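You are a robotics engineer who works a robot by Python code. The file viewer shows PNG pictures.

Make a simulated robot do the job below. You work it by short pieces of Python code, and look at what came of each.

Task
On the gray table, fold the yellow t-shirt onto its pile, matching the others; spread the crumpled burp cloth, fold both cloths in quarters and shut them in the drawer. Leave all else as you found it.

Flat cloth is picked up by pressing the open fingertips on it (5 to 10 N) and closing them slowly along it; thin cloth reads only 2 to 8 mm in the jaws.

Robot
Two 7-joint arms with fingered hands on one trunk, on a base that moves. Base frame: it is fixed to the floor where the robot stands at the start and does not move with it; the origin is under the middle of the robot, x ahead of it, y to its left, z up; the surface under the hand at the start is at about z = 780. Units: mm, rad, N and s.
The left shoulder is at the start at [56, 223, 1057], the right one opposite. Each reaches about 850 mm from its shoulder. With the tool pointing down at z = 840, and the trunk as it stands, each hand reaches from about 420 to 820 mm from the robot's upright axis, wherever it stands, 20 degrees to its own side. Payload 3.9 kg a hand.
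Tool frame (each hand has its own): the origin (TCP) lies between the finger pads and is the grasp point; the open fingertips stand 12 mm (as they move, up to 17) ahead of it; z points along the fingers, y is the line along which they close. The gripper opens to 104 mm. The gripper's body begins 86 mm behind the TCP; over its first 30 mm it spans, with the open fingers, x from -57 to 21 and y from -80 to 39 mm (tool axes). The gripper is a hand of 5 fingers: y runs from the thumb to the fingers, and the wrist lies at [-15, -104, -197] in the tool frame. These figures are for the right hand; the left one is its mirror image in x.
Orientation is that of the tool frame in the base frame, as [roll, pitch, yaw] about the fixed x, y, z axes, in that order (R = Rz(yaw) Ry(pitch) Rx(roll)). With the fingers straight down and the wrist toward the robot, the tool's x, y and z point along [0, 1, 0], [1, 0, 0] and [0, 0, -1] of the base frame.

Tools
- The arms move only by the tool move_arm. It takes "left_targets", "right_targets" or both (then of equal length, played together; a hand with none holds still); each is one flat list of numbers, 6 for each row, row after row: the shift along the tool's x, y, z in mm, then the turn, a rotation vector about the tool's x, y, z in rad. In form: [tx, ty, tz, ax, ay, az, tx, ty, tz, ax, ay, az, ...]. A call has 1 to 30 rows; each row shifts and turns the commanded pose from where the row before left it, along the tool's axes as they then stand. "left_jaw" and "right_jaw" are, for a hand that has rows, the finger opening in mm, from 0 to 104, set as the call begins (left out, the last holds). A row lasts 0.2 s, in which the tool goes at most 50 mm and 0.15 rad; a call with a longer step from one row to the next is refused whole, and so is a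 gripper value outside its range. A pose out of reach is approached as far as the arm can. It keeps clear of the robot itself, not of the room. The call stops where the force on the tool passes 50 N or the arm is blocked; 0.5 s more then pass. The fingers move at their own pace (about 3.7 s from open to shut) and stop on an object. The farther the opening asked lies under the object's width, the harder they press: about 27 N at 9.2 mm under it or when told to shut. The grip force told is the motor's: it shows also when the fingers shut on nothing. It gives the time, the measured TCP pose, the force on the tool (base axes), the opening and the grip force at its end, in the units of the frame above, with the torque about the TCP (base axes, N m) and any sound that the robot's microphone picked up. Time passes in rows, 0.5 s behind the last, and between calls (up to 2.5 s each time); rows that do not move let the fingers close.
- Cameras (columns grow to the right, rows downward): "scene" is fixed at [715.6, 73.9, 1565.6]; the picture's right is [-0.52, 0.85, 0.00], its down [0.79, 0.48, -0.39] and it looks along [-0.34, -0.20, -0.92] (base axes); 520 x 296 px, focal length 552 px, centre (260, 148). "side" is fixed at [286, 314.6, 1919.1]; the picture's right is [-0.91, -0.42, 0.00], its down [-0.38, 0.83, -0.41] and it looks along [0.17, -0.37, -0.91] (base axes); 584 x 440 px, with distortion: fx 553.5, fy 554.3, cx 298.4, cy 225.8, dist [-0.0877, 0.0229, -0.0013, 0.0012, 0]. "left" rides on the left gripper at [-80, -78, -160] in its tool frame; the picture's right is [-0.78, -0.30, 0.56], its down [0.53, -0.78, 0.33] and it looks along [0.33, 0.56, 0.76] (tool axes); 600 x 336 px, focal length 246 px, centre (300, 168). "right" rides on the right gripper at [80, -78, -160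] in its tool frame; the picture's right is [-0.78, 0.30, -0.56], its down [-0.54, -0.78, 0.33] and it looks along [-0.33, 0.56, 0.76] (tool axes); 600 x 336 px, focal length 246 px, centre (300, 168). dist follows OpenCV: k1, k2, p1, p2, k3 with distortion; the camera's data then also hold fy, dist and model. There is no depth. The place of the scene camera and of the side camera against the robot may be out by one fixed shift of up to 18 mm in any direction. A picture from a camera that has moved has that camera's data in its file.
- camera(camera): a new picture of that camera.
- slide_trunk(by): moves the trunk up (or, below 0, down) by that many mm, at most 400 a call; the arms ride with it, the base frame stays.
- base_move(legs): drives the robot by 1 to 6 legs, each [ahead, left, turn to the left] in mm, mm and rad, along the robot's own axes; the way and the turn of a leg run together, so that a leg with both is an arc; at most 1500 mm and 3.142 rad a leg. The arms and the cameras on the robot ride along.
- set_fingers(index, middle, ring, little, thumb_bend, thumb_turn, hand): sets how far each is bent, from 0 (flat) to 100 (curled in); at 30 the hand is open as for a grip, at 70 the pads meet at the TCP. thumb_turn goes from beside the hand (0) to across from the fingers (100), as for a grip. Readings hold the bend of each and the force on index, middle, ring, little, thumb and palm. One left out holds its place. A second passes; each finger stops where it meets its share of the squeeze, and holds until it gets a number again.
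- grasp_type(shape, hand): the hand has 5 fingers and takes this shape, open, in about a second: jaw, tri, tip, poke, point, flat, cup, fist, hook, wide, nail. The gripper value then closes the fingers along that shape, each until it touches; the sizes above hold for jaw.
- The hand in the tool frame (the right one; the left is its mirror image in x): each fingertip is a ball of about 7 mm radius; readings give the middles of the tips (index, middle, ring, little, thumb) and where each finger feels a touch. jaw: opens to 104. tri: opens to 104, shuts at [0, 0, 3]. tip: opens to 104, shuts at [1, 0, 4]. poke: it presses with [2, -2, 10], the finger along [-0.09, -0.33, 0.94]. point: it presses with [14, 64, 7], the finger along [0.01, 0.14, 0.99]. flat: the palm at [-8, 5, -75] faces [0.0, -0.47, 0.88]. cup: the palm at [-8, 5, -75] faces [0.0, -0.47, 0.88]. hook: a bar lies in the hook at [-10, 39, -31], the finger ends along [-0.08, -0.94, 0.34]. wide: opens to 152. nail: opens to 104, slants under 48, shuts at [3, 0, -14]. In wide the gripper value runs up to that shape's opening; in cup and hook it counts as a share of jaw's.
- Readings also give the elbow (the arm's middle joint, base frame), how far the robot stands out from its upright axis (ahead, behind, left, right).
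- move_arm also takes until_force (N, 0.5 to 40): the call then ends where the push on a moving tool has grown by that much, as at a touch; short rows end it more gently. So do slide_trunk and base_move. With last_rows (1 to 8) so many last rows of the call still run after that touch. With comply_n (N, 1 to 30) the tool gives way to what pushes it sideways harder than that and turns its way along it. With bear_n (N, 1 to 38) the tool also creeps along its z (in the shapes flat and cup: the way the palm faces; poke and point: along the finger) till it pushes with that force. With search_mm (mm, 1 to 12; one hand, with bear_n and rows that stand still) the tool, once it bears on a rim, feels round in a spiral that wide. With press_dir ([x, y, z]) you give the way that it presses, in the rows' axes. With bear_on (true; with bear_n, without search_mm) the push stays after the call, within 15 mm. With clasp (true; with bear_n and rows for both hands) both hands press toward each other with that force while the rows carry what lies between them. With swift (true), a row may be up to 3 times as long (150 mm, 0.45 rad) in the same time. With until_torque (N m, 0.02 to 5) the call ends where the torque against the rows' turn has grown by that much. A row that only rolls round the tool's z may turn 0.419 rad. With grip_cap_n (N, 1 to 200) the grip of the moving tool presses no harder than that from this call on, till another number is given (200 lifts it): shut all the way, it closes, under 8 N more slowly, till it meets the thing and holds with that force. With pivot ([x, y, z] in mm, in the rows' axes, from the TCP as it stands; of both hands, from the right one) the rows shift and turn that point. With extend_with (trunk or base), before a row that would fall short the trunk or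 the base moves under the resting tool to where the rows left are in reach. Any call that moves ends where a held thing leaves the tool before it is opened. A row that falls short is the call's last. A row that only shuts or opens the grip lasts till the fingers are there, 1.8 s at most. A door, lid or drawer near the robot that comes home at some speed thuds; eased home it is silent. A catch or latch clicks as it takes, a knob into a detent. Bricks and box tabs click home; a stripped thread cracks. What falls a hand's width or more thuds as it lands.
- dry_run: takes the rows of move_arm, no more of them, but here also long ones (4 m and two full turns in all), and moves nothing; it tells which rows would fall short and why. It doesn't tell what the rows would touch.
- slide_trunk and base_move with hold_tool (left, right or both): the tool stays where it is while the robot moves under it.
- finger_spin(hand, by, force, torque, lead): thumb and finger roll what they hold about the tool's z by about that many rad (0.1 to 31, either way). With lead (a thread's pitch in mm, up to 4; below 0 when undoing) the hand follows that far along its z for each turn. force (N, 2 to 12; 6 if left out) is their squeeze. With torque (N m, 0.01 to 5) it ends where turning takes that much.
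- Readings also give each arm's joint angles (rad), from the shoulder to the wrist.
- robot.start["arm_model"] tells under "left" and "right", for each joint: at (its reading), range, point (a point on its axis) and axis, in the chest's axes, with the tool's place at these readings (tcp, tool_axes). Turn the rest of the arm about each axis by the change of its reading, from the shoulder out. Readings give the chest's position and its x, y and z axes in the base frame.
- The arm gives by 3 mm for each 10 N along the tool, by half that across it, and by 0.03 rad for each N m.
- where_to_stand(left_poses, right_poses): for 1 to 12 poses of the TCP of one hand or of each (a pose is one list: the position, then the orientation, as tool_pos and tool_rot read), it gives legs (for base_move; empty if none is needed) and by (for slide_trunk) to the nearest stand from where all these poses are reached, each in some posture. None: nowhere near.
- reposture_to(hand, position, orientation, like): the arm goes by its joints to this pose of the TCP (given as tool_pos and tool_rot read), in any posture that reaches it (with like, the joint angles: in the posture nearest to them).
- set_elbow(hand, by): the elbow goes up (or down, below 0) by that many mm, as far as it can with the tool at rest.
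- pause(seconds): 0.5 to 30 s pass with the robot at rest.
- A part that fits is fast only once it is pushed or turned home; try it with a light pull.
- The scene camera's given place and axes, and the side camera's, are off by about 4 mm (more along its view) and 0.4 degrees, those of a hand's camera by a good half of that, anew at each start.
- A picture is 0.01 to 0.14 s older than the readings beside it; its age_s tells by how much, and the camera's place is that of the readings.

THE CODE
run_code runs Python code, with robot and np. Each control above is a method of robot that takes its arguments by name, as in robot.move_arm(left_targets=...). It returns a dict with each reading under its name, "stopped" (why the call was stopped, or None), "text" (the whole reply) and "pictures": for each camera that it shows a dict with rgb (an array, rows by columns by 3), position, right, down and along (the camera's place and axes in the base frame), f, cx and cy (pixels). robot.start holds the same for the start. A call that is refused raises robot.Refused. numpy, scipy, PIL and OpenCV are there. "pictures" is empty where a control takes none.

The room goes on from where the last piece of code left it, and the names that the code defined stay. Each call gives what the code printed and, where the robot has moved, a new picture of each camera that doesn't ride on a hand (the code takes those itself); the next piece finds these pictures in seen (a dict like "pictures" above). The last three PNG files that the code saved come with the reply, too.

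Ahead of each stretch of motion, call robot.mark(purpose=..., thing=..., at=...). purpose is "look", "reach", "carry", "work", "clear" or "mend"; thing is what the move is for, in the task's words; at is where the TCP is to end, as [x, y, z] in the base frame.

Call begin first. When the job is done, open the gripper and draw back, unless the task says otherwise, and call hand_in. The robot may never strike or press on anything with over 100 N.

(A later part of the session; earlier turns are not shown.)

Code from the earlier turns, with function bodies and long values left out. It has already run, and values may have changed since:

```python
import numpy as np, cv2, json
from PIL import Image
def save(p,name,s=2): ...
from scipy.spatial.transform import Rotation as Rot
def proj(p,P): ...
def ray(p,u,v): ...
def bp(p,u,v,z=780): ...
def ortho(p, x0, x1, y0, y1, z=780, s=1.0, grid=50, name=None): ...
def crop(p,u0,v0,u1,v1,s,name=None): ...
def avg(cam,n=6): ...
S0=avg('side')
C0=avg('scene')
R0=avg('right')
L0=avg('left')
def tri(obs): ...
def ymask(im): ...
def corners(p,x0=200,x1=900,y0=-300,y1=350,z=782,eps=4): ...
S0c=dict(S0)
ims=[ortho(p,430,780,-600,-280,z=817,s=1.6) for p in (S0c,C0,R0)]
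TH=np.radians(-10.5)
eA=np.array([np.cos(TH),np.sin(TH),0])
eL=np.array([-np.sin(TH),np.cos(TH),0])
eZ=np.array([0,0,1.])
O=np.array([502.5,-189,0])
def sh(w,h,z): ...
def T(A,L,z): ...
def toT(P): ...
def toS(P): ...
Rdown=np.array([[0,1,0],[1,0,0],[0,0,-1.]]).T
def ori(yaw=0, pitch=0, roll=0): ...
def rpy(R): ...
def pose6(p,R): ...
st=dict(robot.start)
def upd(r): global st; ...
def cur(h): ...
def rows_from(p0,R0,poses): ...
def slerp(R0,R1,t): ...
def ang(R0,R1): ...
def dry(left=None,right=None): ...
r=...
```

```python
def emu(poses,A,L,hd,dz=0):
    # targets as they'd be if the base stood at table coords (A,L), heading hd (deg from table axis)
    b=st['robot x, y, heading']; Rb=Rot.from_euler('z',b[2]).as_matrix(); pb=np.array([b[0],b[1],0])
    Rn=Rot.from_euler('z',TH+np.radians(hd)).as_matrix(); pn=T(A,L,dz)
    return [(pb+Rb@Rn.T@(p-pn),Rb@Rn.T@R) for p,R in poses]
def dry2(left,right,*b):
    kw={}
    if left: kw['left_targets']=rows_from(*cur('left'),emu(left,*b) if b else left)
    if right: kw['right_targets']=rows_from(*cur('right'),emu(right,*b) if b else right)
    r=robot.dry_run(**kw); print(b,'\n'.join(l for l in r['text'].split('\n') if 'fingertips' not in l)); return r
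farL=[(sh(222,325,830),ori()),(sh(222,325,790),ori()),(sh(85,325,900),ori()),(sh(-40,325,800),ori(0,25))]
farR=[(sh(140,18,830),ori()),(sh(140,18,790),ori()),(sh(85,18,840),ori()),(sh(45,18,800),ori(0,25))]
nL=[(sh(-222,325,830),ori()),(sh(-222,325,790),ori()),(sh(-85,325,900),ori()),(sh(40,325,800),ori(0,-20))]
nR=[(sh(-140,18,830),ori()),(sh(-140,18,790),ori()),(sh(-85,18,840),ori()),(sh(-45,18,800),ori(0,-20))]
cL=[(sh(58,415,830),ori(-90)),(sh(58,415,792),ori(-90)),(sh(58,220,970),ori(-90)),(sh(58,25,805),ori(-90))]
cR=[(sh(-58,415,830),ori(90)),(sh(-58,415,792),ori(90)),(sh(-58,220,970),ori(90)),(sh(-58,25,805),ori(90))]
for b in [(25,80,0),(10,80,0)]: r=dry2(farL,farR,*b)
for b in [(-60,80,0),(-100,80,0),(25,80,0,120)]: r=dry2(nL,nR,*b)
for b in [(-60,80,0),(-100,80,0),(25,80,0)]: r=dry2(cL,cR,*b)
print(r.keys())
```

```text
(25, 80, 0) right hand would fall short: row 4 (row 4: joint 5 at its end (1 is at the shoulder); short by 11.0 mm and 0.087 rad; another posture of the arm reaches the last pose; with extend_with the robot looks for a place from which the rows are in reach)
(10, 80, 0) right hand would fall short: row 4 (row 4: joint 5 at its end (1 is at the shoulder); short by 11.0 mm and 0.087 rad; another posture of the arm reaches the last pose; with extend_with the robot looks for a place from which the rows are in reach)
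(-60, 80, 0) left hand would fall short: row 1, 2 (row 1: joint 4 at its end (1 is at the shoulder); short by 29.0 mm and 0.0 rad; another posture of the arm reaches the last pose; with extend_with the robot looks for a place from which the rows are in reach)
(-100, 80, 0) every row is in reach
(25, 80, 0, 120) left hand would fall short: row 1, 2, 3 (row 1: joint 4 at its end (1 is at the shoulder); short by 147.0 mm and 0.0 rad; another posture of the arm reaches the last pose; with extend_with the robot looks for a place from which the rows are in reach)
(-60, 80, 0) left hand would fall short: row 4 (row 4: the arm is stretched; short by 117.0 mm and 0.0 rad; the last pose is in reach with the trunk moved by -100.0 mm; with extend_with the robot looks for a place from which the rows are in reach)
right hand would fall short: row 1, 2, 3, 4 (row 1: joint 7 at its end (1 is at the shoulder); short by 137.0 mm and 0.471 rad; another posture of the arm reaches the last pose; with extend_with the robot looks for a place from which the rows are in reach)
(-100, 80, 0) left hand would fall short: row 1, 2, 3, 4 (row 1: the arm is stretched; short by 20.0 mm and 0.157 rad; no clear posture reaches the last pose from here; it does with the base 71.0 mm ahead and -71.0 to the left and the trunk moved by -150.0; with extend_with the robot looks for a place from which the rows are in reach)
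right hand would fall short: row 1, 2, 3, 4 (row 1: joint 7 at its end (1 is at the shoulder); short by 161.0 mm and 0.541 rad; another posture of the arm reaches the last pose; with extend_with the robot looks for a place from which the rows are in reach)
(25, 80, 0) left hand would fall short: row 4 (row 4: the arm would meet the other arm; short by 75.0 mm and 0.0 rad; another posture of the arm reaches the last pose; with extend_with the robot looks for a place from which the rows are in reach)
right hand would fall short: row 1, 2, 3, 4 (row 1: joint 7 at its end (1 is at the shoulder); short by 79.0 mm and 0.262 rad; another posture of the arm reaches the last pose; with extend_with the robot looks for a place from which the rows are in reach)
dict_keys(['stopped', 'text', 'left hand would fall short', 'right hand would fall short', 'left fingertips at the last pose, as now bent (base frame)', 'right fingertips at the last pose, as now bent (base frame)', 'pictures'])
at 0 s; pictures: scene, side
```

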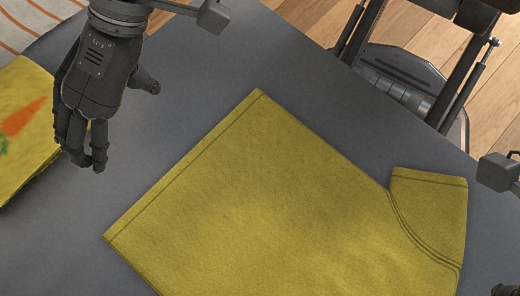

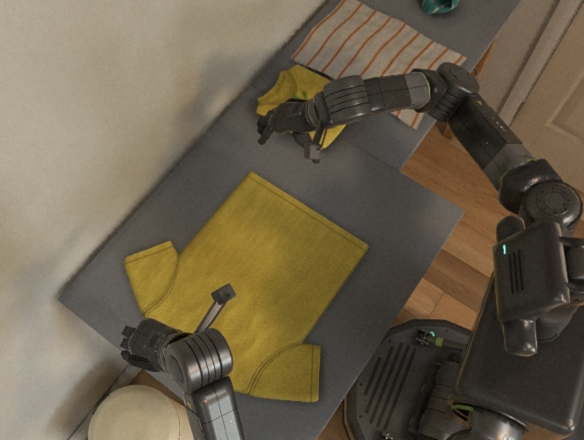

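```python
from scipy.optimize import least_squares
AM=robot.start['arm_model']
def fk(h,q):
    m=AM[h]; R=np.eye(3); t=np.zeros(3); pts=[]; axs=[]
    for i in range(7):
        p=R@np.array(m['point'][i])+t; a=R@np.array(m['axis'][i]); a/=np.linalg.norm(a)
        pts.append(p); axs.append(a)
        Ri=Rot.from_rotvec(a*(q[i]-m['at'][i])).as_matrix()
        R=Ri@R; t=Ri@(t-p)+p
    return R@np.array(m['tcp'])+t, R@np.array(m['tool_axes']).T, np.array(pts), np.array(axs)
CH0=(np.array(robot.start['chest position']),np.array(robot.start['chest axes']).T)
def chest_at(A,L,hd,ch=None):
    ch=ch or CH0
    Rn=Rot.from_euler('z',TH+np.radians(hd)).as_matrix()
    return T(A,L,0)+Rn@ch[0],Rn@ch[1]
def chest_now(): return np.array(st['chest position']),np.array(st['chest axes']).T
def ik(h,p,R,ch,q0,wq=0.5):
    pc=ch[1].T@(p-ch[0]); Rc=ch[1].T@R; rg=np.array(AM[h]['range']); lo=rg[:,0]+.03; hi=rg[:,1]-.03
    q=np.clip(np.array(q0,float),lo,hi)
    for it in range(150):
        P,Rr,pts,axs=fk(h,q)
        e=np.r_[(pc-P)/200,Rot.from_matrix(Rc@Rr.T).as_rotvec()]
        if np.linalg.norm(e)<1e-3: break
        J=np.vstack([np.cross(axs,P-pts).T/200,axs.T]); free=np.ones(7,bool)
        for k in range(3):
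            Jf=J*free; dq=Jf.T@np.linalg.solve(Jf@Jf.T+2e-3*np.eye(6),e)
            bad=((q>=hi-1e-6)&(dq>0))|((q<=lo+1e-6)&(dq<0))
            if not bad.any(): break
            free&=~bad
        n=np.abs(dq).max(); dq*=min(1,.15/max(n,1e-9)); q=np.clip(q+dq,lo,hi)
    P,Rr,pts,axs=fk(h,q)
    return q,np.linalg.norm(P-pc),ang(Rr,Rc),(ch[1]@pts.T).T+ch[0]
def sim(h,poses,ch,q0,lab=''):
    q=q0
    for p,R in poses:
        q,e,a,pts=ik(h,p,R,ch,q)
        print(lab,h[0],toT(p).round(),'q',q.round(2),'err %.0f %.2f'%(e,a),'elb',toT(pts[3]).round(),'wr',toT(pts[5]).round())
    return q
qL=st['left_joint angles'];qR=st['right_joint angles']
qRf=list(qR); qRf[4]+=np.pi; qRf[5]*=-1; qRf[6]+=np.pi
print(fk('right',qRf)[:2],fk('right',qR)[:2])
sim('left',farL,chest_at(25,80,0),qL); sim('right',farR,chest_at(25,80,0),qR); sim('right',farR,chest_at(25,80,0),qRf,'f')
sim('left',nL,chest_at(-100,80,0),qL); sim('right',nR,chest_at(-100,80,0),qR)
sim('left',cL,chest_at(-20,80,0),qL); sim('right',cR,chest_at(-20,80,0),qR); sim('right',cR,chest_at(-20,80,0),qRf,'f')
```

```text
(array([ 540.82787284, -207.27948329,   -5.02773339]), array([[-1.27263033e-04,  9.86566949e-01,  1.63503636e-01],
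       [ 1.00000086e+00,  2.80360687e-04, -7.06438318e-04],
       [-7.20830067e-04,  1.63502372e-01, -9.86566633e-01]])) (array([ 540.94703373, -207.41255424,   -4.9844998 ]), array([[-1.79989758e-04,  9.86580076e-01,  1.63424349e-01],
       [ 1.00000079e+00,  3.44505951e-04, -7.71381469e-04],
       [-7.95370888e-04,  1.63423023e-01, -9.86579722e-01]]))
 l [751. 231. 830.] q [ 1.43  0.32 -1.01  1.02  0.73 -1.24  0.59] err 0 0.00 elb [385. 390. 972.] wr [ 646.  246. 1027.]
 l [751. 231. 790.] q [ 1.37  0.31 -1.03  1.    0.7  -1.17  0.6 ] err 0 0.00 elb [380. 388. 954.] wr [646. 246. 987.]
 l [614. 231. 900.] q [ 1.37  0.58 -0.95  1.75  0.79 -1.64  0.88] err 0 0.00 elb [350. 469. 969.] wr [ 509.  246. 1097.]
 l [489. 231. 800.] q [ 0.88  0.85 -1.18  2.4  -0.05 -1.5   1.32] err 0 0.00 elb [239. 537. 889.] wr [311. 246. 935.]
 r [669. -76. 830.] q [ 1.35  0.54 -1.07  1.51 -2.4   1.38 -2.32] err 0 0.00 elb [ 353. -297.  957.] wr [ 564.  -91. 1027.]
 r [669. -76. 790.] q [ 1.28  0.54 -1.09  1.49 -2.45  1.31 -2.31] err 0 0.00 elb [ 346. -296.  939.] wr [564. -91. 987.]
 r [614. -76. 840.] q [ 1.31  0.64 -1.05  1.76 -2.4   1.49 -2.21] err 0 0.00 elb [ 334. -324.  953.] wr [ 509.  -91. 1037.]
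 r [574. -76. 800.] q [ 2.17  0.47 -2.54  2.11 -2.83  1.14 -0.85] err 4 0.05 elb [ 357. -281. 1167.] wr [401. -82. 944.]
f r [669. -76. 830.] q [ 1.35  0.54 -1.07  1.51  0.74 -1.38  0.82] err 0 0.00 elb [ 353. -297.  957.] wr [ 564.  -91. 1027.]
f r [669. -76. 790.] q [ 1.28  0.54 -1.09  1.49  0.69 -1.31  0.83] err 0 0.00 elb [ 346. -296.  939.] wr [564. -91. 987.]
f r [614. -76. 840.] q [ 1.31  0.64 -1.05  1.76  0.74 -1.49  0.93] err 0 0.00 elb [ 334. -324.  953.] wr [ 509.  -91. 1037.]
f r [574. -76. 800.] q [ 1.01  0.8  -1.16  2.13  0.07 -1.31  1.27] err 0 0.00 elb [ 268. -365.  904.] wr [396. -91. 935.]
 l [307. 231. 830.] q [ 1.11  0.81 -1.02  2.44  0.68 -1.8   1.28] err 0 0.00 elb [156. 527. 925.] wr [ 202.  246. 1027.]
 l [307. 231. 790.] q [ 1.02  0.83 -1.09  2.41  0.55 -1.71  1.28] err 0 0.00 elb [139. 532. 910.] wr [202. 246. 987.]
 l [444. 231. 900.] q [ 1.35  0.65 -0.96  1.94  0.82 -1.7   0.98] err 0 0.00 elb [211. 488. 968.] wr [ 339.  246. 1097.]
 l [569. 231. 800.] q [ 1.46  0.27 -1.04  0.89  0.93 -1.48  0.5 ] err 0 0.00 elb [267. 375. 980.] wr [ 538.  246. 1021.]
 r [389. -76. 830.] q [ 1.21  0.78 -1.07  2.16 -2.42  1.62 -2.  ] err 0 0.00 elb [ 174. -361.  944.] wr [ 284.  -91. 1027.]
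 r [389. -76. 790.] q [ 1.14  0.79 -1.11  2.13 -2.51  1.54 -1.99] err 0 0.00 elb [ 163. -362.  927.] wr [284. -91. 987.]
 r [444. -76. 840.] q [ 1.28  0.71 -1.06  1.95 -2.39  1.56 -2.11] err 0 0.00 elb [ 194. -343.  951.] wr [ 339.  -91. 1037.]
 r [484. -76. 800.] q [ 1.36  0.52 -1.08  1.43 -2.15  1.59 -2.37] err 0 0.00 elb [ 232. -289.  958.] wr [ 453.  -91. 1021.]
 l [587. 321. 830.] q [ 1.38  0.57 -0.84  0.94  1.64 -1.63 -1.28] err 0 0.00 elb [307. 467. 970.] wr [ 601.  425. 1027.]
 l [587. 321. 792.] q [ 1.32  0.56 -0.85  0.92  1.62 -1.58 -1.33] err 0 0.00 elb [303. 464. 954.] wr [601. 425. 989.]
 l [587. 126. 970.] q [ 1.64  0.22 -0.88  0.93  1.6  -1.64 -0.87] err 0 0.00 elb [ 358.  360. 1041.] wr [ 601.  230. 1167.]
 l [587. -69. 805.] q [ 1.54 -0.31 -0.99  0.32  1.47 -1.25 -1.09] err 0 0.00 elb [ 339.  186. 1010.] wr [ 601.   35. 1002.]
 r [471. 321. 830.] q [ 1.85 -0.06 -1.82  1.32 -1.67  0.64 -2.97] err 37 0.34 elb [ 360. -104. 1090.] wr [ 443.  181. 1027.]
 r [471. 321. 792.] q [ 1.82 -0.1  -1.92  1.3  -1.68  0.54 -2.97] err 30 0.31 elb [ 359.  -92. 1079.] wr [440. 186. 989.]
 r [471. 126. 970.] q [ 2.03  0.47 -1.61  1.81 -1.5   0.93 -2.97] err 15 0.39 elb [ 324. -273. 1144.] wr [ 411.   16. 1159.]
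 r [471. -69. 805.] q [ 2.27  0.68 -2.54  2.06 -1.95  0.19 -2.97] err 34 0.37 elb [ 269. -339. 1177.] wr [ 387. -139.  983.]
f r [471. 321. 830.] q [ 1.44 -0.25 -1.18  0.97  1.36 -1.19 -0.49] err 0 0.00 elb [337. -43. 976.] wr [ 485.  216. 1027.]
f r [471. 321. 792.] q [ 1.38 -0.25 -1.21  0.94  1.34 -1.14 -0.53] err 0 0.00 elb [332. -43. 957.] wr [486. 216. 989.]
f r [471. 126. 970.] q [ 1.57  0.24 -0.97  1.48  1.6  -1.52 -0.38] err 0 0.00 elb [ 355. -206. 1016.] wr [ 486.   21. 1167.]
f r [471. -69. 805.] q [ 1.15  0.74 -0.9   1.66  1.64 -1.4  -0.83] err 0 0.00 elb [ 253. -354.  929.] wr [ 486. -174. 1002.]
at 0 s; pictures: none, as the robot has not moved
```

```python
def show(r,keys=None):
    upd(r)
    print('t',r.get('time'),'stopped:',r['stopped'])
    for h in('left','right'):
        if h+'_tool_pos' in r:
            p,R=cur(h)
            print(' ',h,'T',toT(p).round(1),'S',toS(p)[:2].round(1),'rot',r[h+'_tool_rot'],'F',r[h+'_ft_force'],'w',r[h+'_grip_width'],'gf',r[h+'_finger_force'],'ff',r.get(h+'_finger forces'),'elb',toT(r[h+'_elbow']).round())
    for k in r:
        if k not in robot.start and k not in('pictures',): print('  ',k,r[k])
def leg_to(A,L,hd):
    b=st['robot x, y, heading']; d=T(A,L,0)[:2]-np.array(b[:2]); th=TH+np.radians(hd)-b[2]
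    a=b[2]+th/2; s=np.sinc(th/2/np.pi)
    return [float((d[0]*np.cos(a)+d[1]*np.sin(a))/s),float((-d[0]*np.sin(a)+d[1]*np.cos(a))/s),float(th)]
robot.mark(purpose='reach',thing='yellow t-shirt',at=sh(140,18,900).tolist())
r=robot.base_move(legs=[leg_to(15,80,0)]); show(r); print(r['text'])
q,e,a,pts=ik('right',sh(140,18,900),ori(),chest_now(),qRf); print(q,e,a)
try:
    r=robot.reposture_to(hand='right',position=sh(140,18,900).tolist(),orientation=rpy(ori()),like=q.tolist()); show(r); print(r['right_joint angles'])
except robot.Refused as ex: print('refused',ex)
```

```text
t 1.6 stopped: None
  left T [583.7 323.2 982.2] S [ 55.2 417.4] rot [-3.138, 0.002, 1.395] F [0.1, 0.1, 0.0] w 103.7 gf 0.1 ff [0.0, 0.1, 0.0, 0.0, 0.0, 0.1] elb [ 306.  522. 1012.]
  right T [ 569.9 -128.4  968.4] S [ 41.4 -34.1] rot [-3.14, 0.002, 1.391] F [-0.1, -0.2, -0.2] w 103.7 gf 0.1 ff [0.0, 0.0, 0.0, 0.0, 0.0, 0.1] elb [ 316. -360. 1014.]
time: 1.6
left_tool_pos: [632.8, 211.4, 982.2]
left_tool_rot: [-3.138, 0.002, 1.395]
left_ft_force: [0.1, 0.1, 0.0]
left_moment: [0.0, 0.01, 0.0]
left_grip_width: 103.7
left_finger_force: 0.1
left_shape: jaw
left_bend: [30.0, 30.0, 30.0, 30.0, 30.0, 97.0]
left_finger forces: [0.0, 0.1, 0.0, 0.0, 0.0, 0.1]
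left_fingertips: [[-5.1, 58.1, 2.8], [11.1, 59.0, 3.9], [27.6, 60.7, 0.3], [42.4, 56.6, -19.3], [0.1, -59.8, 1.7]]
left_joint angles: [1.489, 0.784, -0.817, 1.778, 1.005, -1.717, 0.721]
left_elbow: [396.0, 457.0, 1012.0]
right_tool_pos: [537.0, -230.1, 968.4]
right_tool_rot: [-3.14, 0.002, 1.391]
right_ft_force: [-0.1, -0.2, -0.2]
right_moment: [0.02, -0.04, 0.03]
right_grip_width: 103.7
right_finger_force: 0.1
right_shape: jaw
right_bend: [30.0, 30.0, 30.0, 30.0, 30.0, 97.0]
right_finger forces: [0.0, 0.0, 0.0, 0.0, 0.0, 0.1]
right_fingertips: [[5.7, 58.3, 2.6], [-10.3, 58.9, 4.4], [-28.4, 59.0, -0.6], [-42.7, 57.0, -19.2], [0.2, -58.9, 1.7]]
right_joint angles: [1.508, 0.764, -0.906, 1.868, -2.14, 1.717, -2.288]
right_elbow: [245.0, -412.0, 1014.0]
trunk travel left (down, up): [-180.0, 211.0]
robot x, y, heading: [27.5, 74.5, -0.18]
stands out: [650.0, 420.0, 520.0, 520.0]
chest position: [46.7, 69.9, 1062.3]
chest axes: [[0.9712, -0.1751, -0.1615], [0.1773, 0.9842, -0.001], [0.1591, -0.0277, 0.9869]]
[ 1.47563436  0.50844217 -1.03025357  1.4540416   0.81899906 -1.48493987
  0.76582949] 0.005130417393218933 2.293849238096053e-05
t 7.6 stopped: None
  left T [583.1 322.6 982.7] S [ 54.6 416.8] rot [-3.14, 0.002, 1.393] F [0.0, 0.0, -0.1] w 103.7 gf 0.2 ff [0.0, 0.0, 0.0, 0.0, 0.0, 0.0] elb [ 306.  522. 1012.]
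  right T [668.8 -77.  900. ] S [140.3  17.3] rot [-3.142, -0.002, 1.389] F [-0.4, 0.4, 0.0] w 103.7 gf 0.0 ff [0.1, 0.1, 0.0, 0.0, 0.1, 0.0] elb [ 358. -287.  984.]
[1.445, 0.497, -0.974, 1.466, 0.787, -1.515, 0.745]
at 8 s; pictures: scene, side
```

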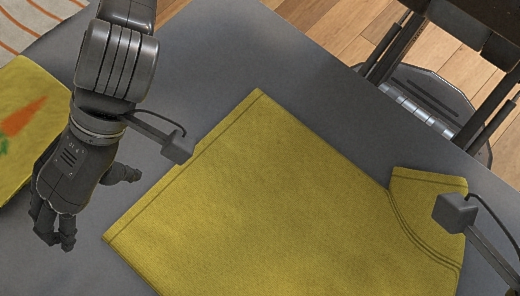

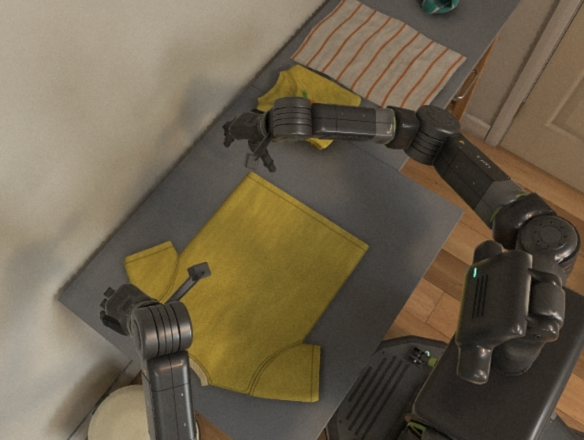

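```python
def path(h,wps,n,start=None,ease=True):
    # n poses along the polyline of waypoints (smoothed), eased
    P=[start or cur(h)]+list(wps)
    d=[max(np.linalg.norm(P[i+1][0]-P[i][0]),330*ang(P[i][1],P[i+1][1]),1e-6) for i in range(len(P)-1)]
    c=np.r_[0,np.cumsum(d)]; out=[]
    for k in range(1,n+1):
        t=k/n
        if ease: t=t-0.6*np.sin(2*np.pi*t)/(2*np.pi)
        s=t*c[-1]; i=min(np.searchsorted(c,s,side='right')-1,len(d)-1); f=(s-c[i])/d[i]
        out.append((P[i][0]+f*(P[i+1][0]-P[i][0]),slerp(P[i][1],P[i+1][1],f)))
    return out
def plen(h,wps,start=None):
    P=[start or cur(h)]+list(wps)
    return sum(max(np.linalg.norm(P[i+1][0]-P[i][0]),330*ang(P[i][1],P[i+1][1])) for i in range(len(P)-1))
def play(left=None,right=None,lj=None,rj=None,sl=None,sr=None,quiet=False,check=False,**kw):
    if left: kw['left_targets']=rows_from(*(sl or cur('left')),left)
    if right: kw['right_targets']=rows_from(*(sr or cur('right')),right)
    if check:
        d=robot.dry_run(**{k:v for k,v in kw.items() if k.endswith('targets')})
        if 'fall short' in d['text']: raise RuntimeError(d['text'])
    if lj is not None: kw['left_jaw']=lj
    if rj is not None: kw['right_jaw']=rj
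    r=robot.move_arm(**kw)
    upd(r) if quiet else show(r)
    return r
def go(left=None,right=None,n=None,step=28,nmin=2,check=True,**kw):
    Ls=max([plen(h,w) for h,w in(('left',left),('right',right)) if w])
    n=n or min(30,max(nmin,int(np.ceil(Ls/step))))
    return play(path('left',left,n) if left else None,path('right',right,n) if right else None,check=check,**kw)
def cam(c,n=1): return avg(c,n) if n>1 else robot.camera(camera=c)['pictures'][c]
def hands(name='h.png',s=1.6):
    global PL,PR
    PL=cam('left',3);PR=cam('right',3)
    im=Image.fromarray(np.vstack([PL['rgb'],PR['rgb']])); im.resize((int(im.width*s),int(im.height*s)),Image.LANCZOS).save(name)
def tips(h):
    p,R=cur(h); return np.array(st[h+'_fingertips'])@R.T+p
robot.mark(purpose='reach',thing='yellow t-shirt',at=sh(222,325,815).tolist())
r=go(left=[(sh(200,335,880),ori()),(sh(222,325,815),ori())],right=[(sh(138,26,815),ori())],lj=40,rj=40,n=12)
print(r['left_fingertips'],r['right_fingertips'])
hands()
```

```text
t 11.1 stopped: None
  left T [749.4 230.6 816.8] S [220.9 324.9] rot [-3.14, 0.0, 1.393] F [-0.1, 0.0, -0.2] w 39.8 gf 0.1 ff [0.0, 0.1, 0.0, 0.0, 0.0, 0.0] elb [375. 381. 971.]
  right T [666.5 -68.5 814.8] S [138.   25.8] rot [-3.142, -0.003, 1.389] F [-0.1, -0.1, 0.0] w 40.3 gf 0.1 ff [0.0, 0.0, 0.1, 0.0, 0.1, 0.0] elb [ 345. -288.  945.]
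   left joints allow a turn about the tool's z of [0.873, -0.873]
   right joints allow a turn about the tool's z of [1.745, -1.745]
[[-7.0, 27.0, 4.2], [10.6, 27.6, 4.4], [27.3, 27.7, 0.8], [41.7, 30.4, -12.4], [0.3, -28.0, 2.9]] [[5.9, 27.3, 4.4], [-11.7, 26.8, 3.8], [-27.8, 28.8, 0.5], [-43.1, 30.1, -12.7], [0.3, -28.2, 3.5]]
at 11 s; pictures: scene, side, h.png
```

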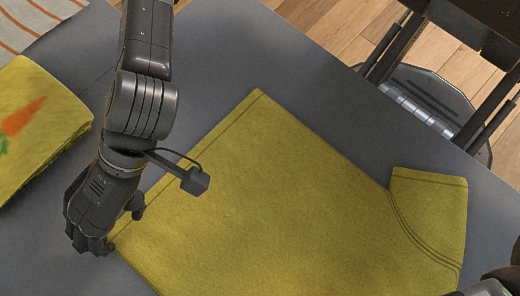

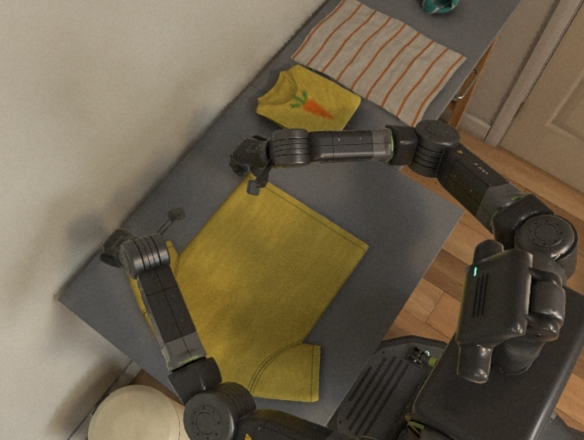

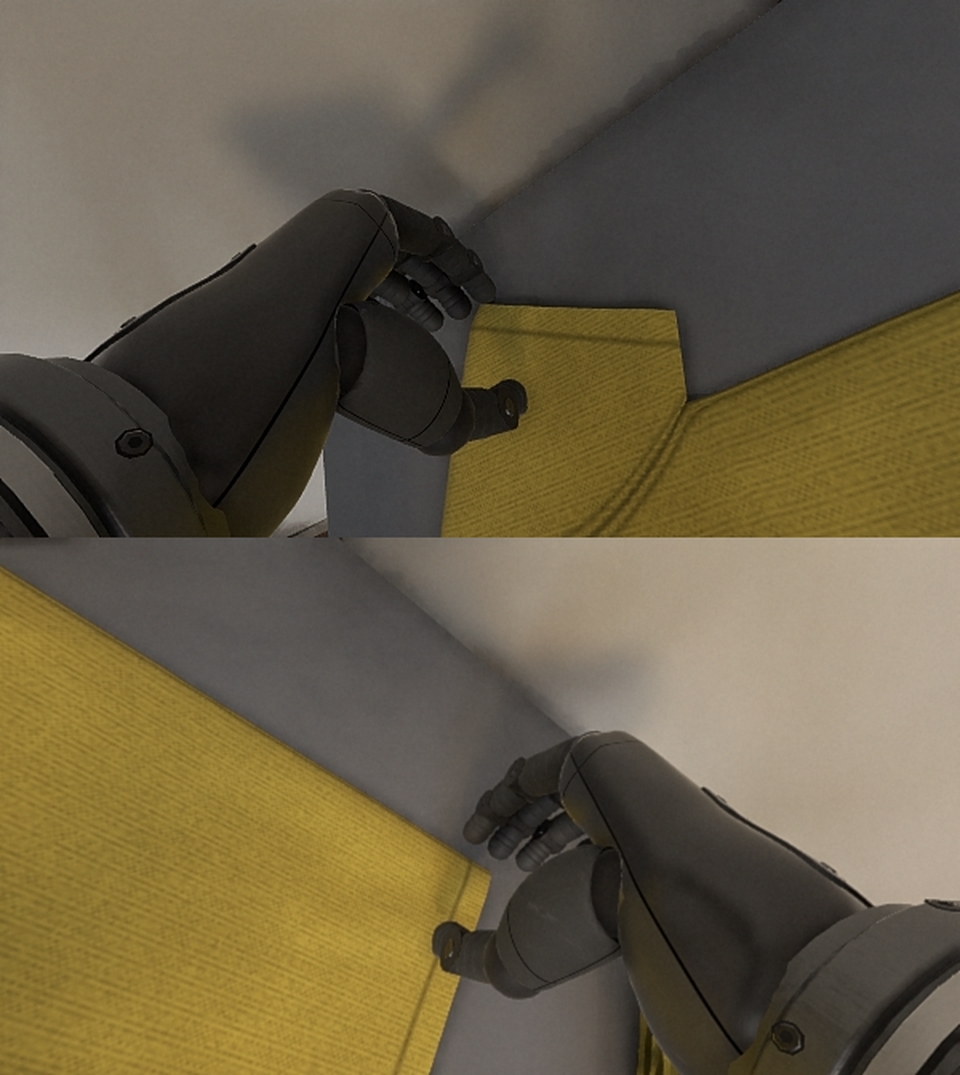

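```python
def orthoT(p,A0,A1,L0_,L1,z=782,s=1.0,grid=50,name=None,org=None,marks=()):
    org=np.zeros(3) if org is None else org
    H=int((A1-A0)*s);W=int((L1-L0_)*s)
    X=A1-(np.arange(H)+.5)/s; Y=L1-(np.arange(W)+.5)/s
    XX,YY=np.meshgrid(X,Y,indexing='ij')
    uv=proj(p,org+XX[...,None]*eA+YY[...,None]*eL+z*eZ)
    uv=np.nan_to_num(uv,nan=-1e3).astype(np.float32)-0.5
    im=np.ascontiguousarray(cv2.remap(p['rgb'],uv[...,0],uv[...,1],cv2.INTER_CUBIC))
    if grid:
        ov=im.copy(); xs=range(int(np.ceil(A0/grid)*grid),int(A1),grid); ys=range(int(np.ceil(L0_/grid)*grid),int(L1),grid)
        for x in xs: r=int((A1-x)*s); cv2.line(ov,(0,r),(W,r),(0,255,255),1)
        for y in ys: c=int((L1-y)*s); cv2.line(ov,(c,0),(c,H),(0,255,255),1)
        im=cv2.addWeighted(ov,.2,im,.8,0)
        for x in xs: cv2.putText(im,str(x),(2,int((A1-x)*s)-2),0,.4,(255,255,255),1)
        for y in ys: cv2.putText(im,str(y),(int((L1-y)*s)+2,12),0,.4,(255,255,255),1)
    for m in marks:
        a,l,_=toT(np.asarray(m)-org); cv2.circle(im,(int((L1-l)*s),int((A1-a)*s)),max(2,int(5*s)),(255,0,0),1)
    if name: Image.fromarray(im).save(name)
    return im
def fixS(p):
    p=dict(p); p['position']=p['position']+np.array([4,9,0]); return p
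a=orthoT(PL,140,300,220,400,s=3.5,grid=20,org=O,marks=tips('left')); b=orthoT(PR,60,220,-50,130,s=3.5,grid=20,org=O,marks=tips('right'))
Image.fromarray(np.hstack([a,b])).save('a.png')
S1=fixS(cam('side',6)); orthoT(S1,350,900,-950,-150,z=782,s=1.7,name='b.png'); orthoT(S1,500,850,-480,-150,z=817,s=2.5,grid=25,name='c.png')
```

```text
at 11 s; pictures: a.png, b.png, c.png
```

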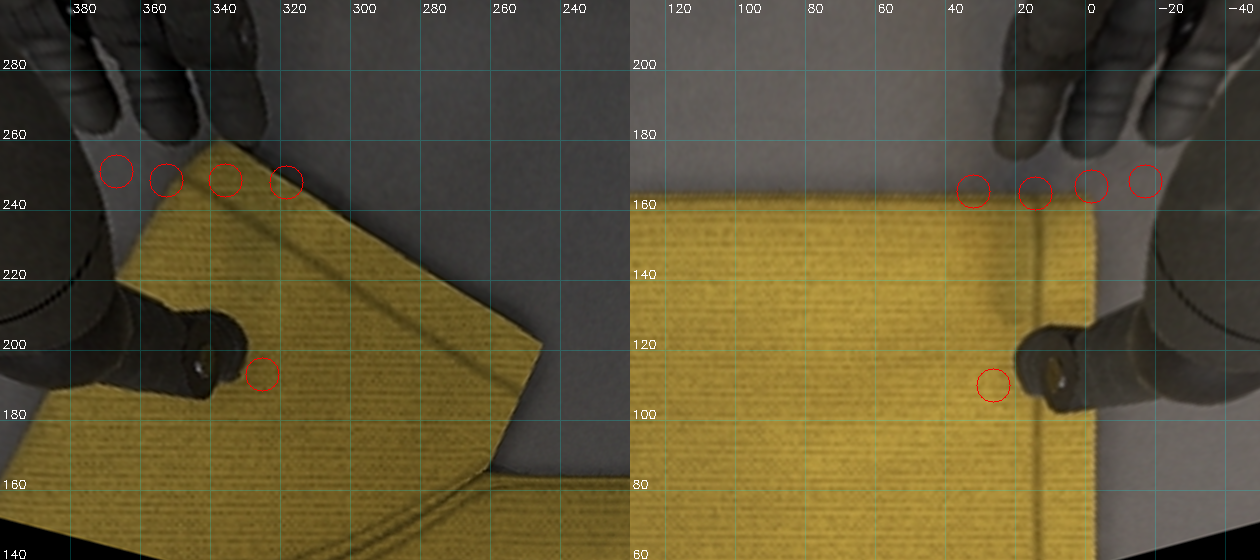

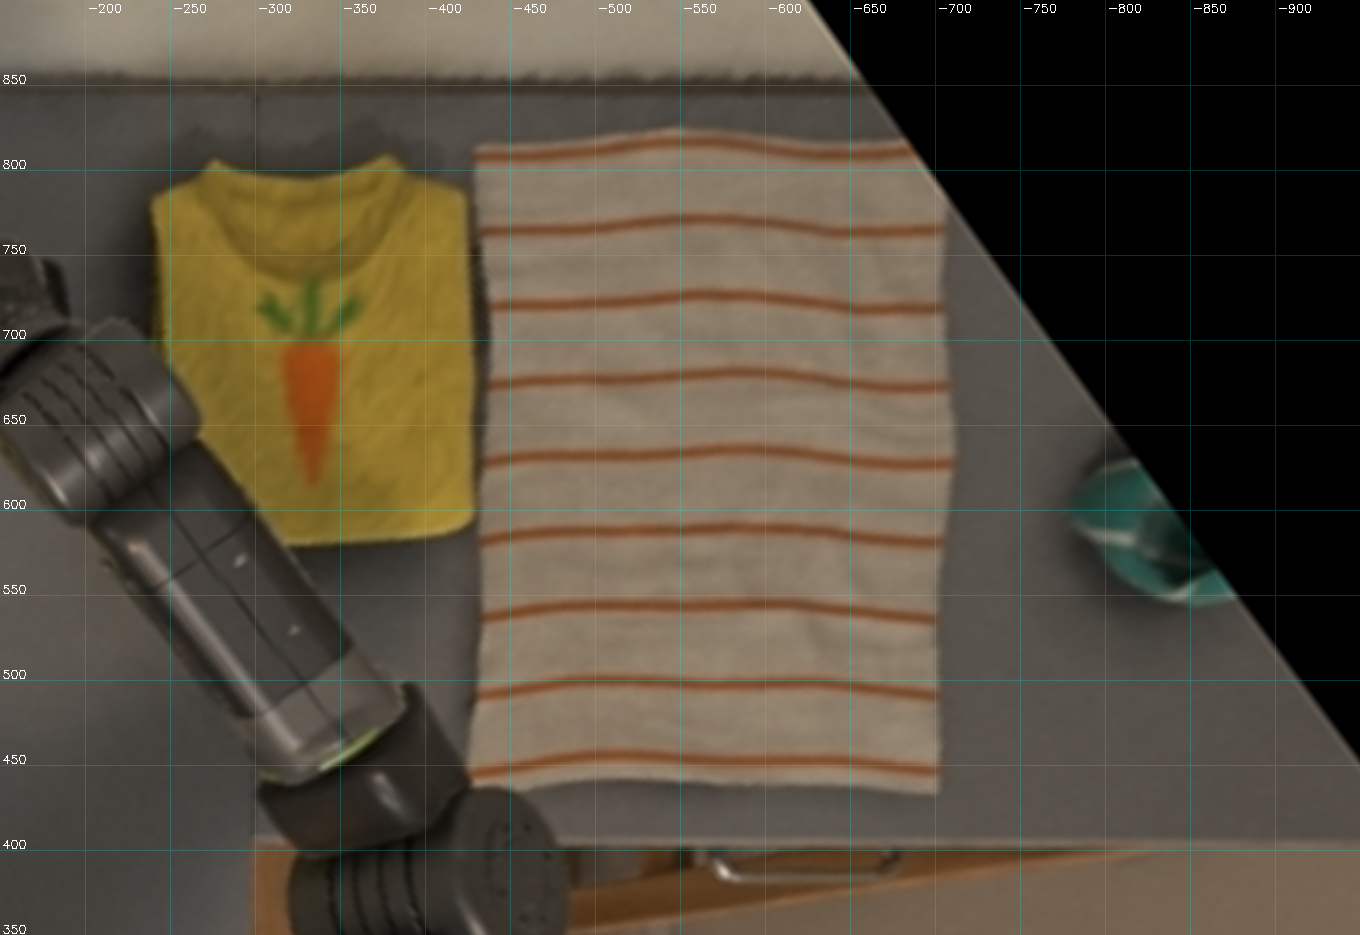

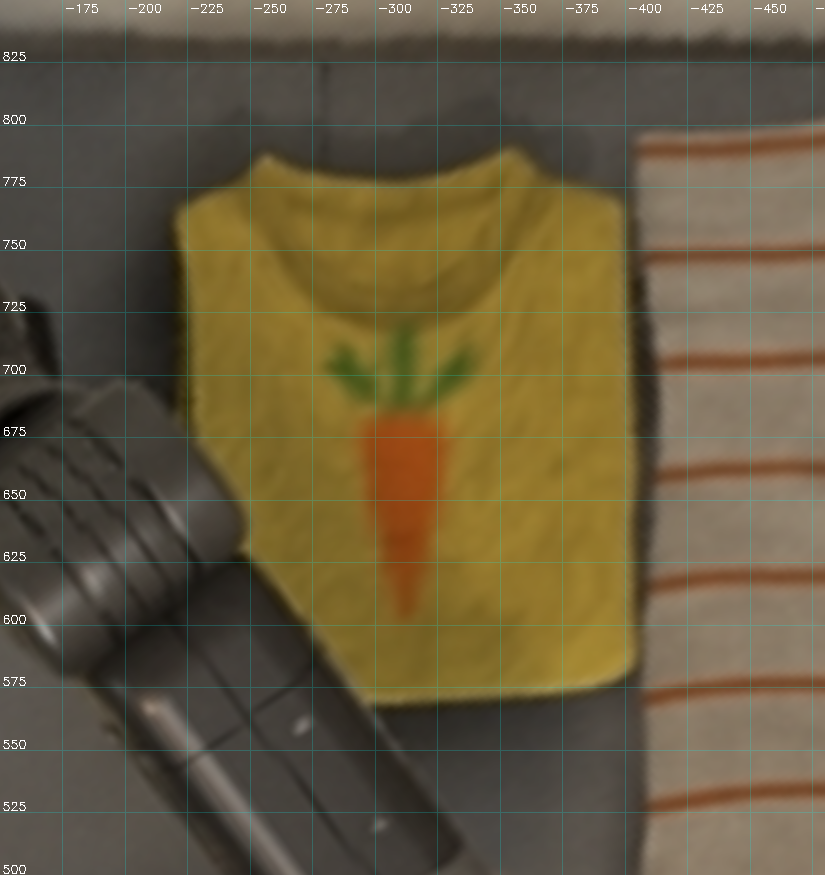

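```python
orthoT(L0,-110,180,370,480,s=5,grid=0,org=O,name='a.png')
crop(S1,405,0,475,25,14,'b.png'); C1=cam('scene',6); crop(C1,0,30,120,220,5,'c.png')
```

```text
at 11 s; pictures: a.png, b.png, c.png
```

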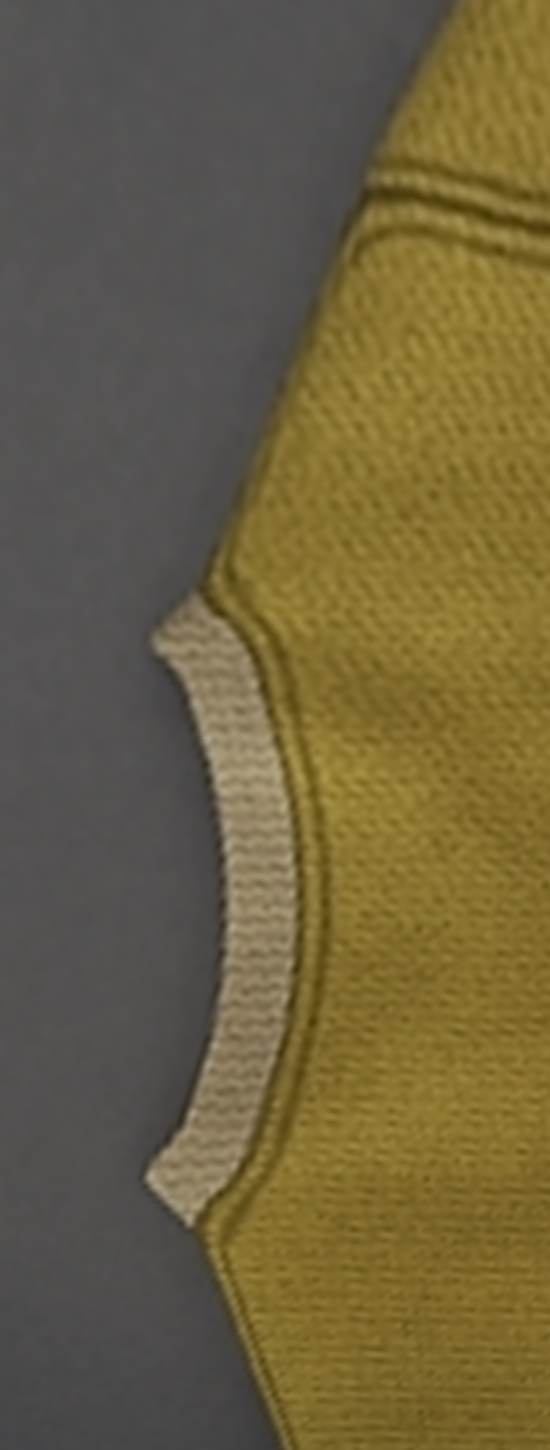

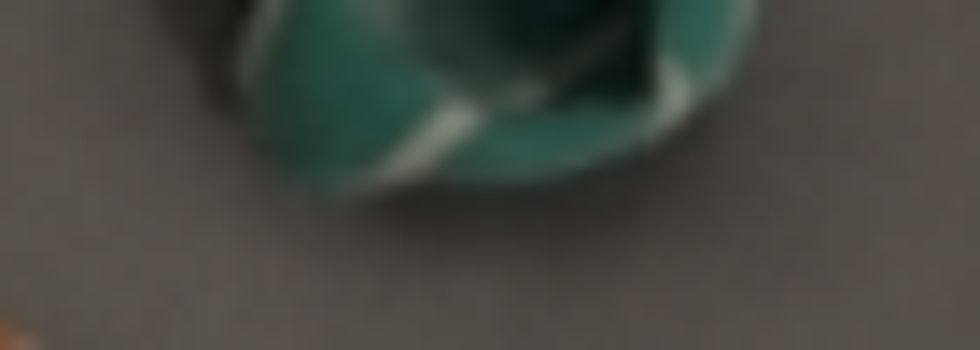

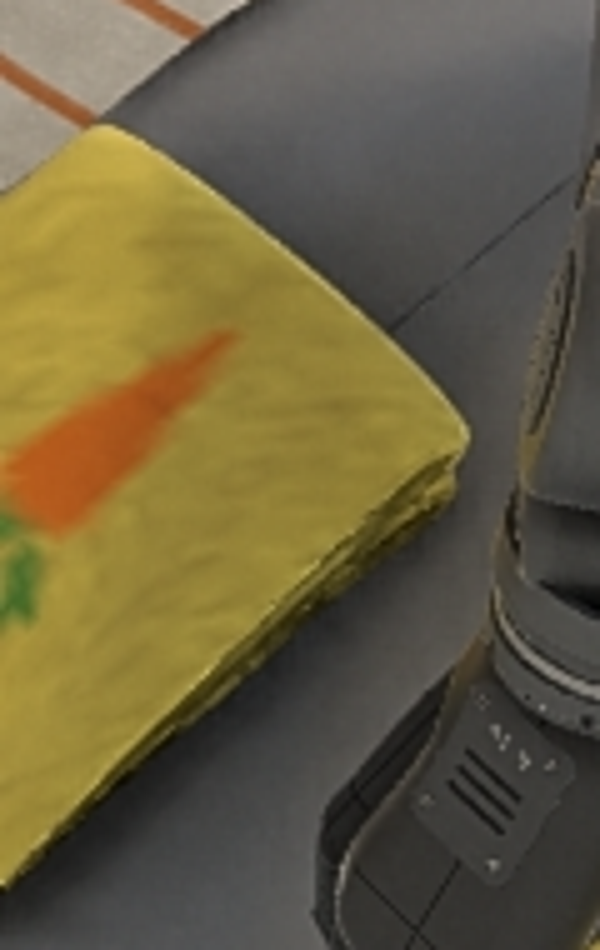

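```python
def press(hs,N=7,n=5):
    kw={h+'_targets':[0.]*6*n for h in hs}
    r=robot.move_arm(bear_n=N,**kw); show(r); return r
def shut(hs,shift,N=7,extra=3,**kw2):
    # shift: dict hand -> total shift along tool y during the closing
    ns={h:max(1,int(round(st[h+'_grip_width']/28/0.2))) for h in hs}; n=max(ns.values())+extra; kw={}
    for h in hs:
        kw[h+'_targets']=[0,shift[h]/ns[h],0,0,0,0]*ns[h]+[0.]*6*(n-ns[h]); kw[h+'_jaw']=0
    r=robot.move_arm(bear_n=N,**kw,**kw2); show(r); return r
robot.mark(purpose='reach',thing='yellow t-shirt',at=sh(216,329,793).tolist())
r=go(left=[(sh(217,329,797),ori())],right=[(sh(135,24,797),ori())],rj=34,n=3)
r=press(['left','right'])
hands()
```

```text
t 12.9 stopped: None
  left T [746.4 234.5 796.7] S [217.8 328.8] rot [-3.14, 0.0, 1.384] F [0.2, 0.0, 0.0] w 39.8 gf 0.0 ff [0.0, 0.1, 0.0, 0.1, 0.0, 0.0] elb [370. 385. 960.]
  right T [663.2 -69.4 797.5] S [134.6  24.8] rot [-3.14, 0.009, 1.389] F [-0.5, -0.2, 0.2] w 34.3 gf 0.0 ff [0.0, 0.0, 0.0, 0.1, 0.0, 0.0] elb [ 341. -288.  937.]
   left joints allow a turn about the tool's z of [0.873, -1.047]
   right joints allow a turn about the tool's z of [1.745, -1.745]
t 14.6 stopped: None
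  left T [746.4 234.  793.6] S [217.9 328.3] rot [3.135, 0.003, 1.384] F [0.2, 1.3, 8.4] w 39.0 gf 0.0 ff [0.0, 0.0, 0.0, 0.1, 0.0, 0.1] elb [370. 384. 958.]
  right T [663.2 -69.5 793.6] S [134.6  24.8] rot [3.14, 0.005, 1.382] F [-0.8, -1.1, 7.7] w 33.8 gf 0.1 ff [0.1, 0.1, 0.0, 0.0, 0.0, 0.0] elb [ 341. -287.  934.]
   left_mean force [0.36, 0.54, 5.7]
   right_mean force [-0.43, -0.31, 5.45]
   left joints allow a turn about the tool's z of [0.873, -1.047]
   right joints allow a turn about the tool's z of [1.745, -1.745]
at 15 s; pictures: scene, side, h.png
```

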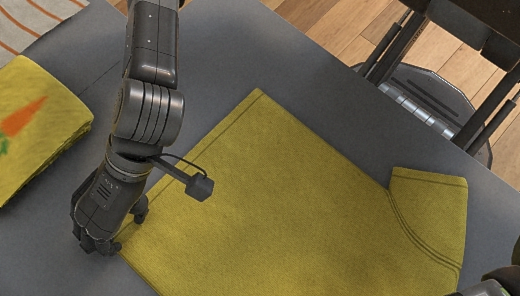

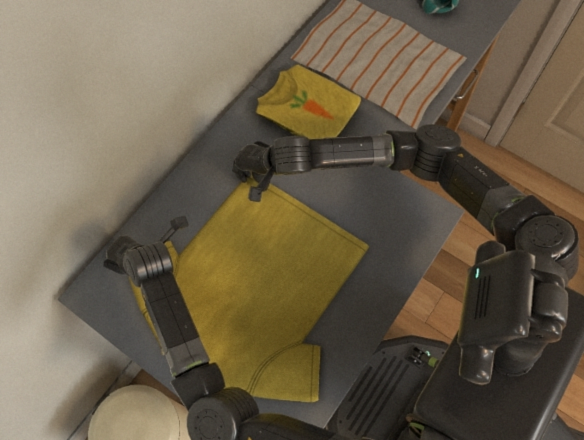

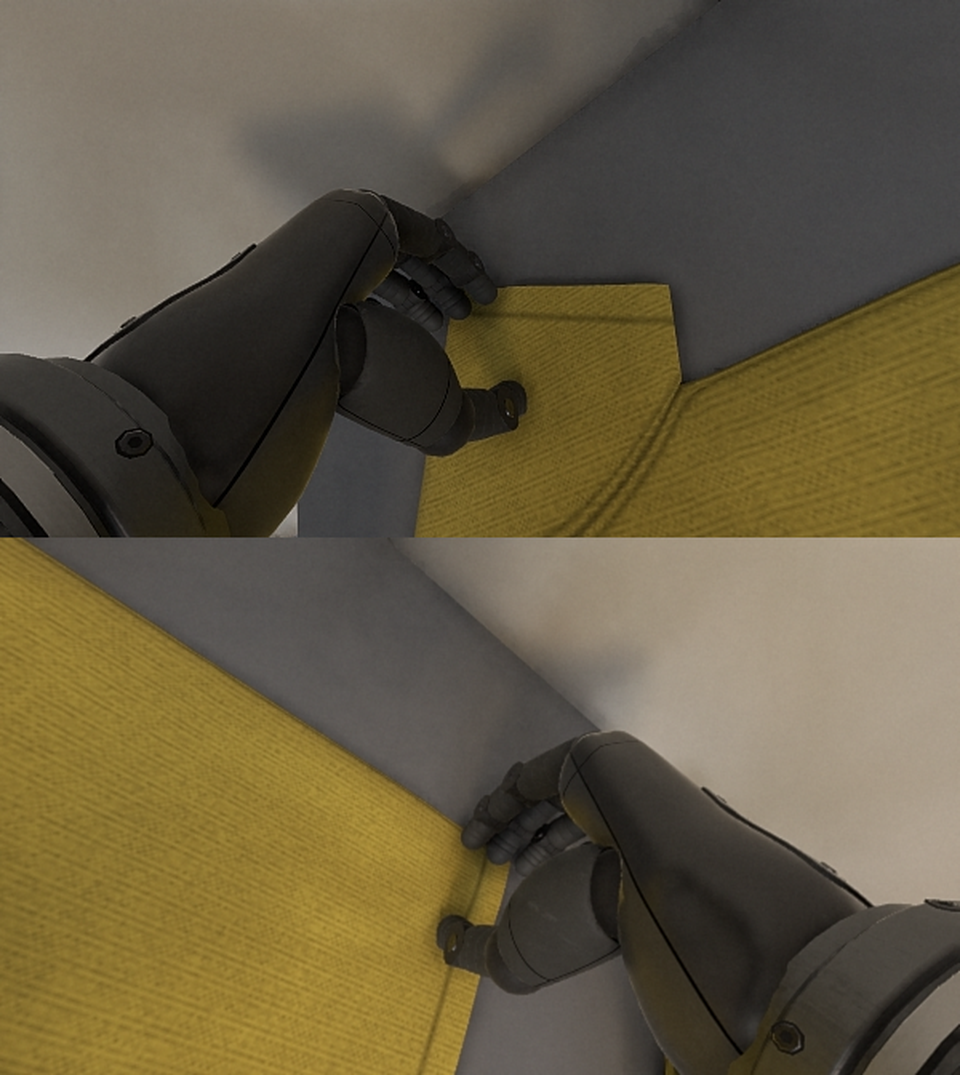

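```python
r=shut(['left','right'],{'left':-17,'right':-14})
print(r['left_fingertips'],r['right_fingertips'])
hands()
```

```text
t 17.2 stopped: None
  left T [729.4 233.3 793.7] S [200.9 327.6] rot [3.14, 0.003, 1.384] F [-0.6, -1.4, 6.3] w 0.0 gf 27.4 ff [0.2, 0.0, 0.1, 0.0, 0.0, 0.0] elb [362. 399. 951.]
  right T [649.7 -69.5 794.5] S [121.2  24.8] rot [3.138, 0.003, 1.382] F [-0.2, -0.2, 6.6] w 0.0 gf 26.4 ff [0.1, 0.0, 0.0, 0.0, 0.1, 0.0] elb [ 335. -295.  931.]
   left_mean force [-0.11, -0.88, 7.22]
   right_mean force [0.0, -0.17, 7.5]
   left joints allow a turn about the tool's z of [1.047, -1.047]
   right joints allow a turn about the tool's z of [1.92, -1.92]
[[-7.5, 3.7, 4.6], [12.9, 2.1, 2.8], [27.4, -0.2, 0.2], [42.8, 1.4, -11.0], [0.6, -8.4, 4.5]] [[7.2, 3.6, 5.8], [-7.7, 4.1, 5.0], [-27.2, 0.0, 1.4], [-43.6, 1.5, -12.1], [0.9, -9.2, 4.0]]
at 17 s; pictures: scene, side, h.png
```

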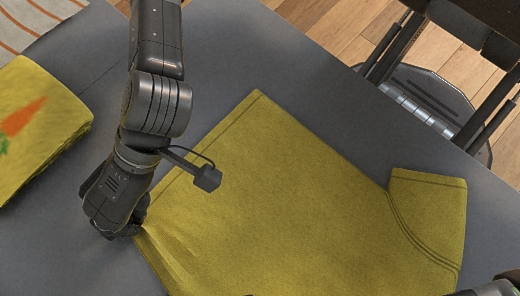

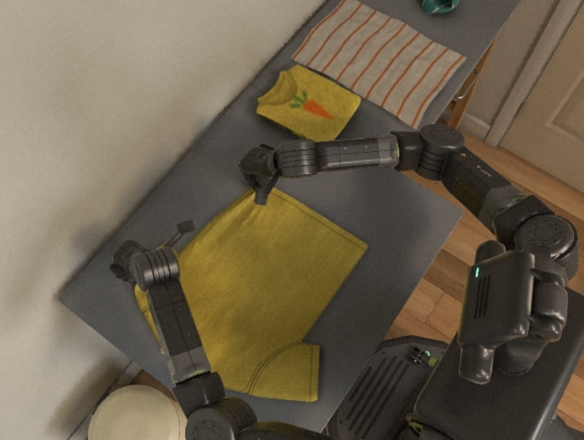

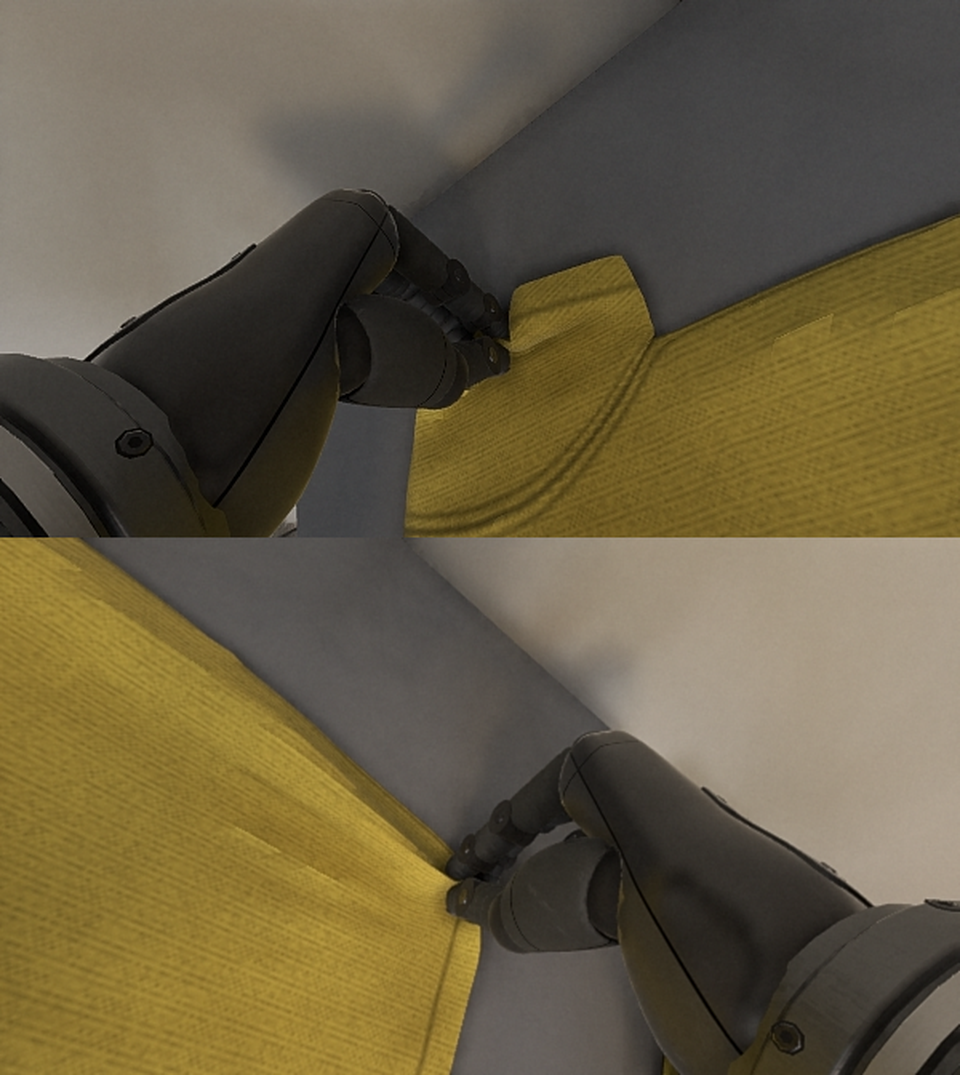

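```python
def arc(p0,p1,H,R0,R1,ts):
    out=[]
    for t in ts:
        th=np.pi*t; f=0.75*(1-np.cos(th))/2+0.25*t
        out.append((p0+(p1-p0)*f+eZ*H*np.sin(th),slerp(R0,R1,t)))
    return out
aL0,aR0=cur('left')[0],cur('right')[0]
aL1,aR1=sh(-18,328,802),sh(55,25,800)
robot.mark(purpose='work',thing='yellow t-shirt',at=aL1.tolist())
ts=np.linspace(0,.55,10)[1:]
r=play(arc(aL0,aL1,92,ori(),ori(0,22),ts),arc(aR0,aR1,30,ori(),ori(0,25),ts),check=True)
hands()
```

```text
t 19.7 stopped: None
  left T [604.3 235.2 885. ] S [ 75.7 329.4] rot [2.932, -0.003, 1.388] F [0.0, -0.2, -0.3] w 0.0 gf 26.9 ff [0.0, 0.1, 0.0, 0.0, 0.1, 0.0] elb [312. 490. 947.]
  right T [611.9 -69.6 822.8] S [83.4 24.6] rot [2.904, 0.002, 1.391] F [-0.3, 0.3, -0.1] w 0.0 gf 27.1 ff [0.0, 0.1, 0.0, 0.0, 0.1, 0.0] elb [ 303. -332.  919.]
   left joints allow a turn about the tool's z of [3.665, -2.094]
   right joints allow a turn about the tool's z of [2.094, -3.665]
at 20 s; pictures: scene, side, h.png
```

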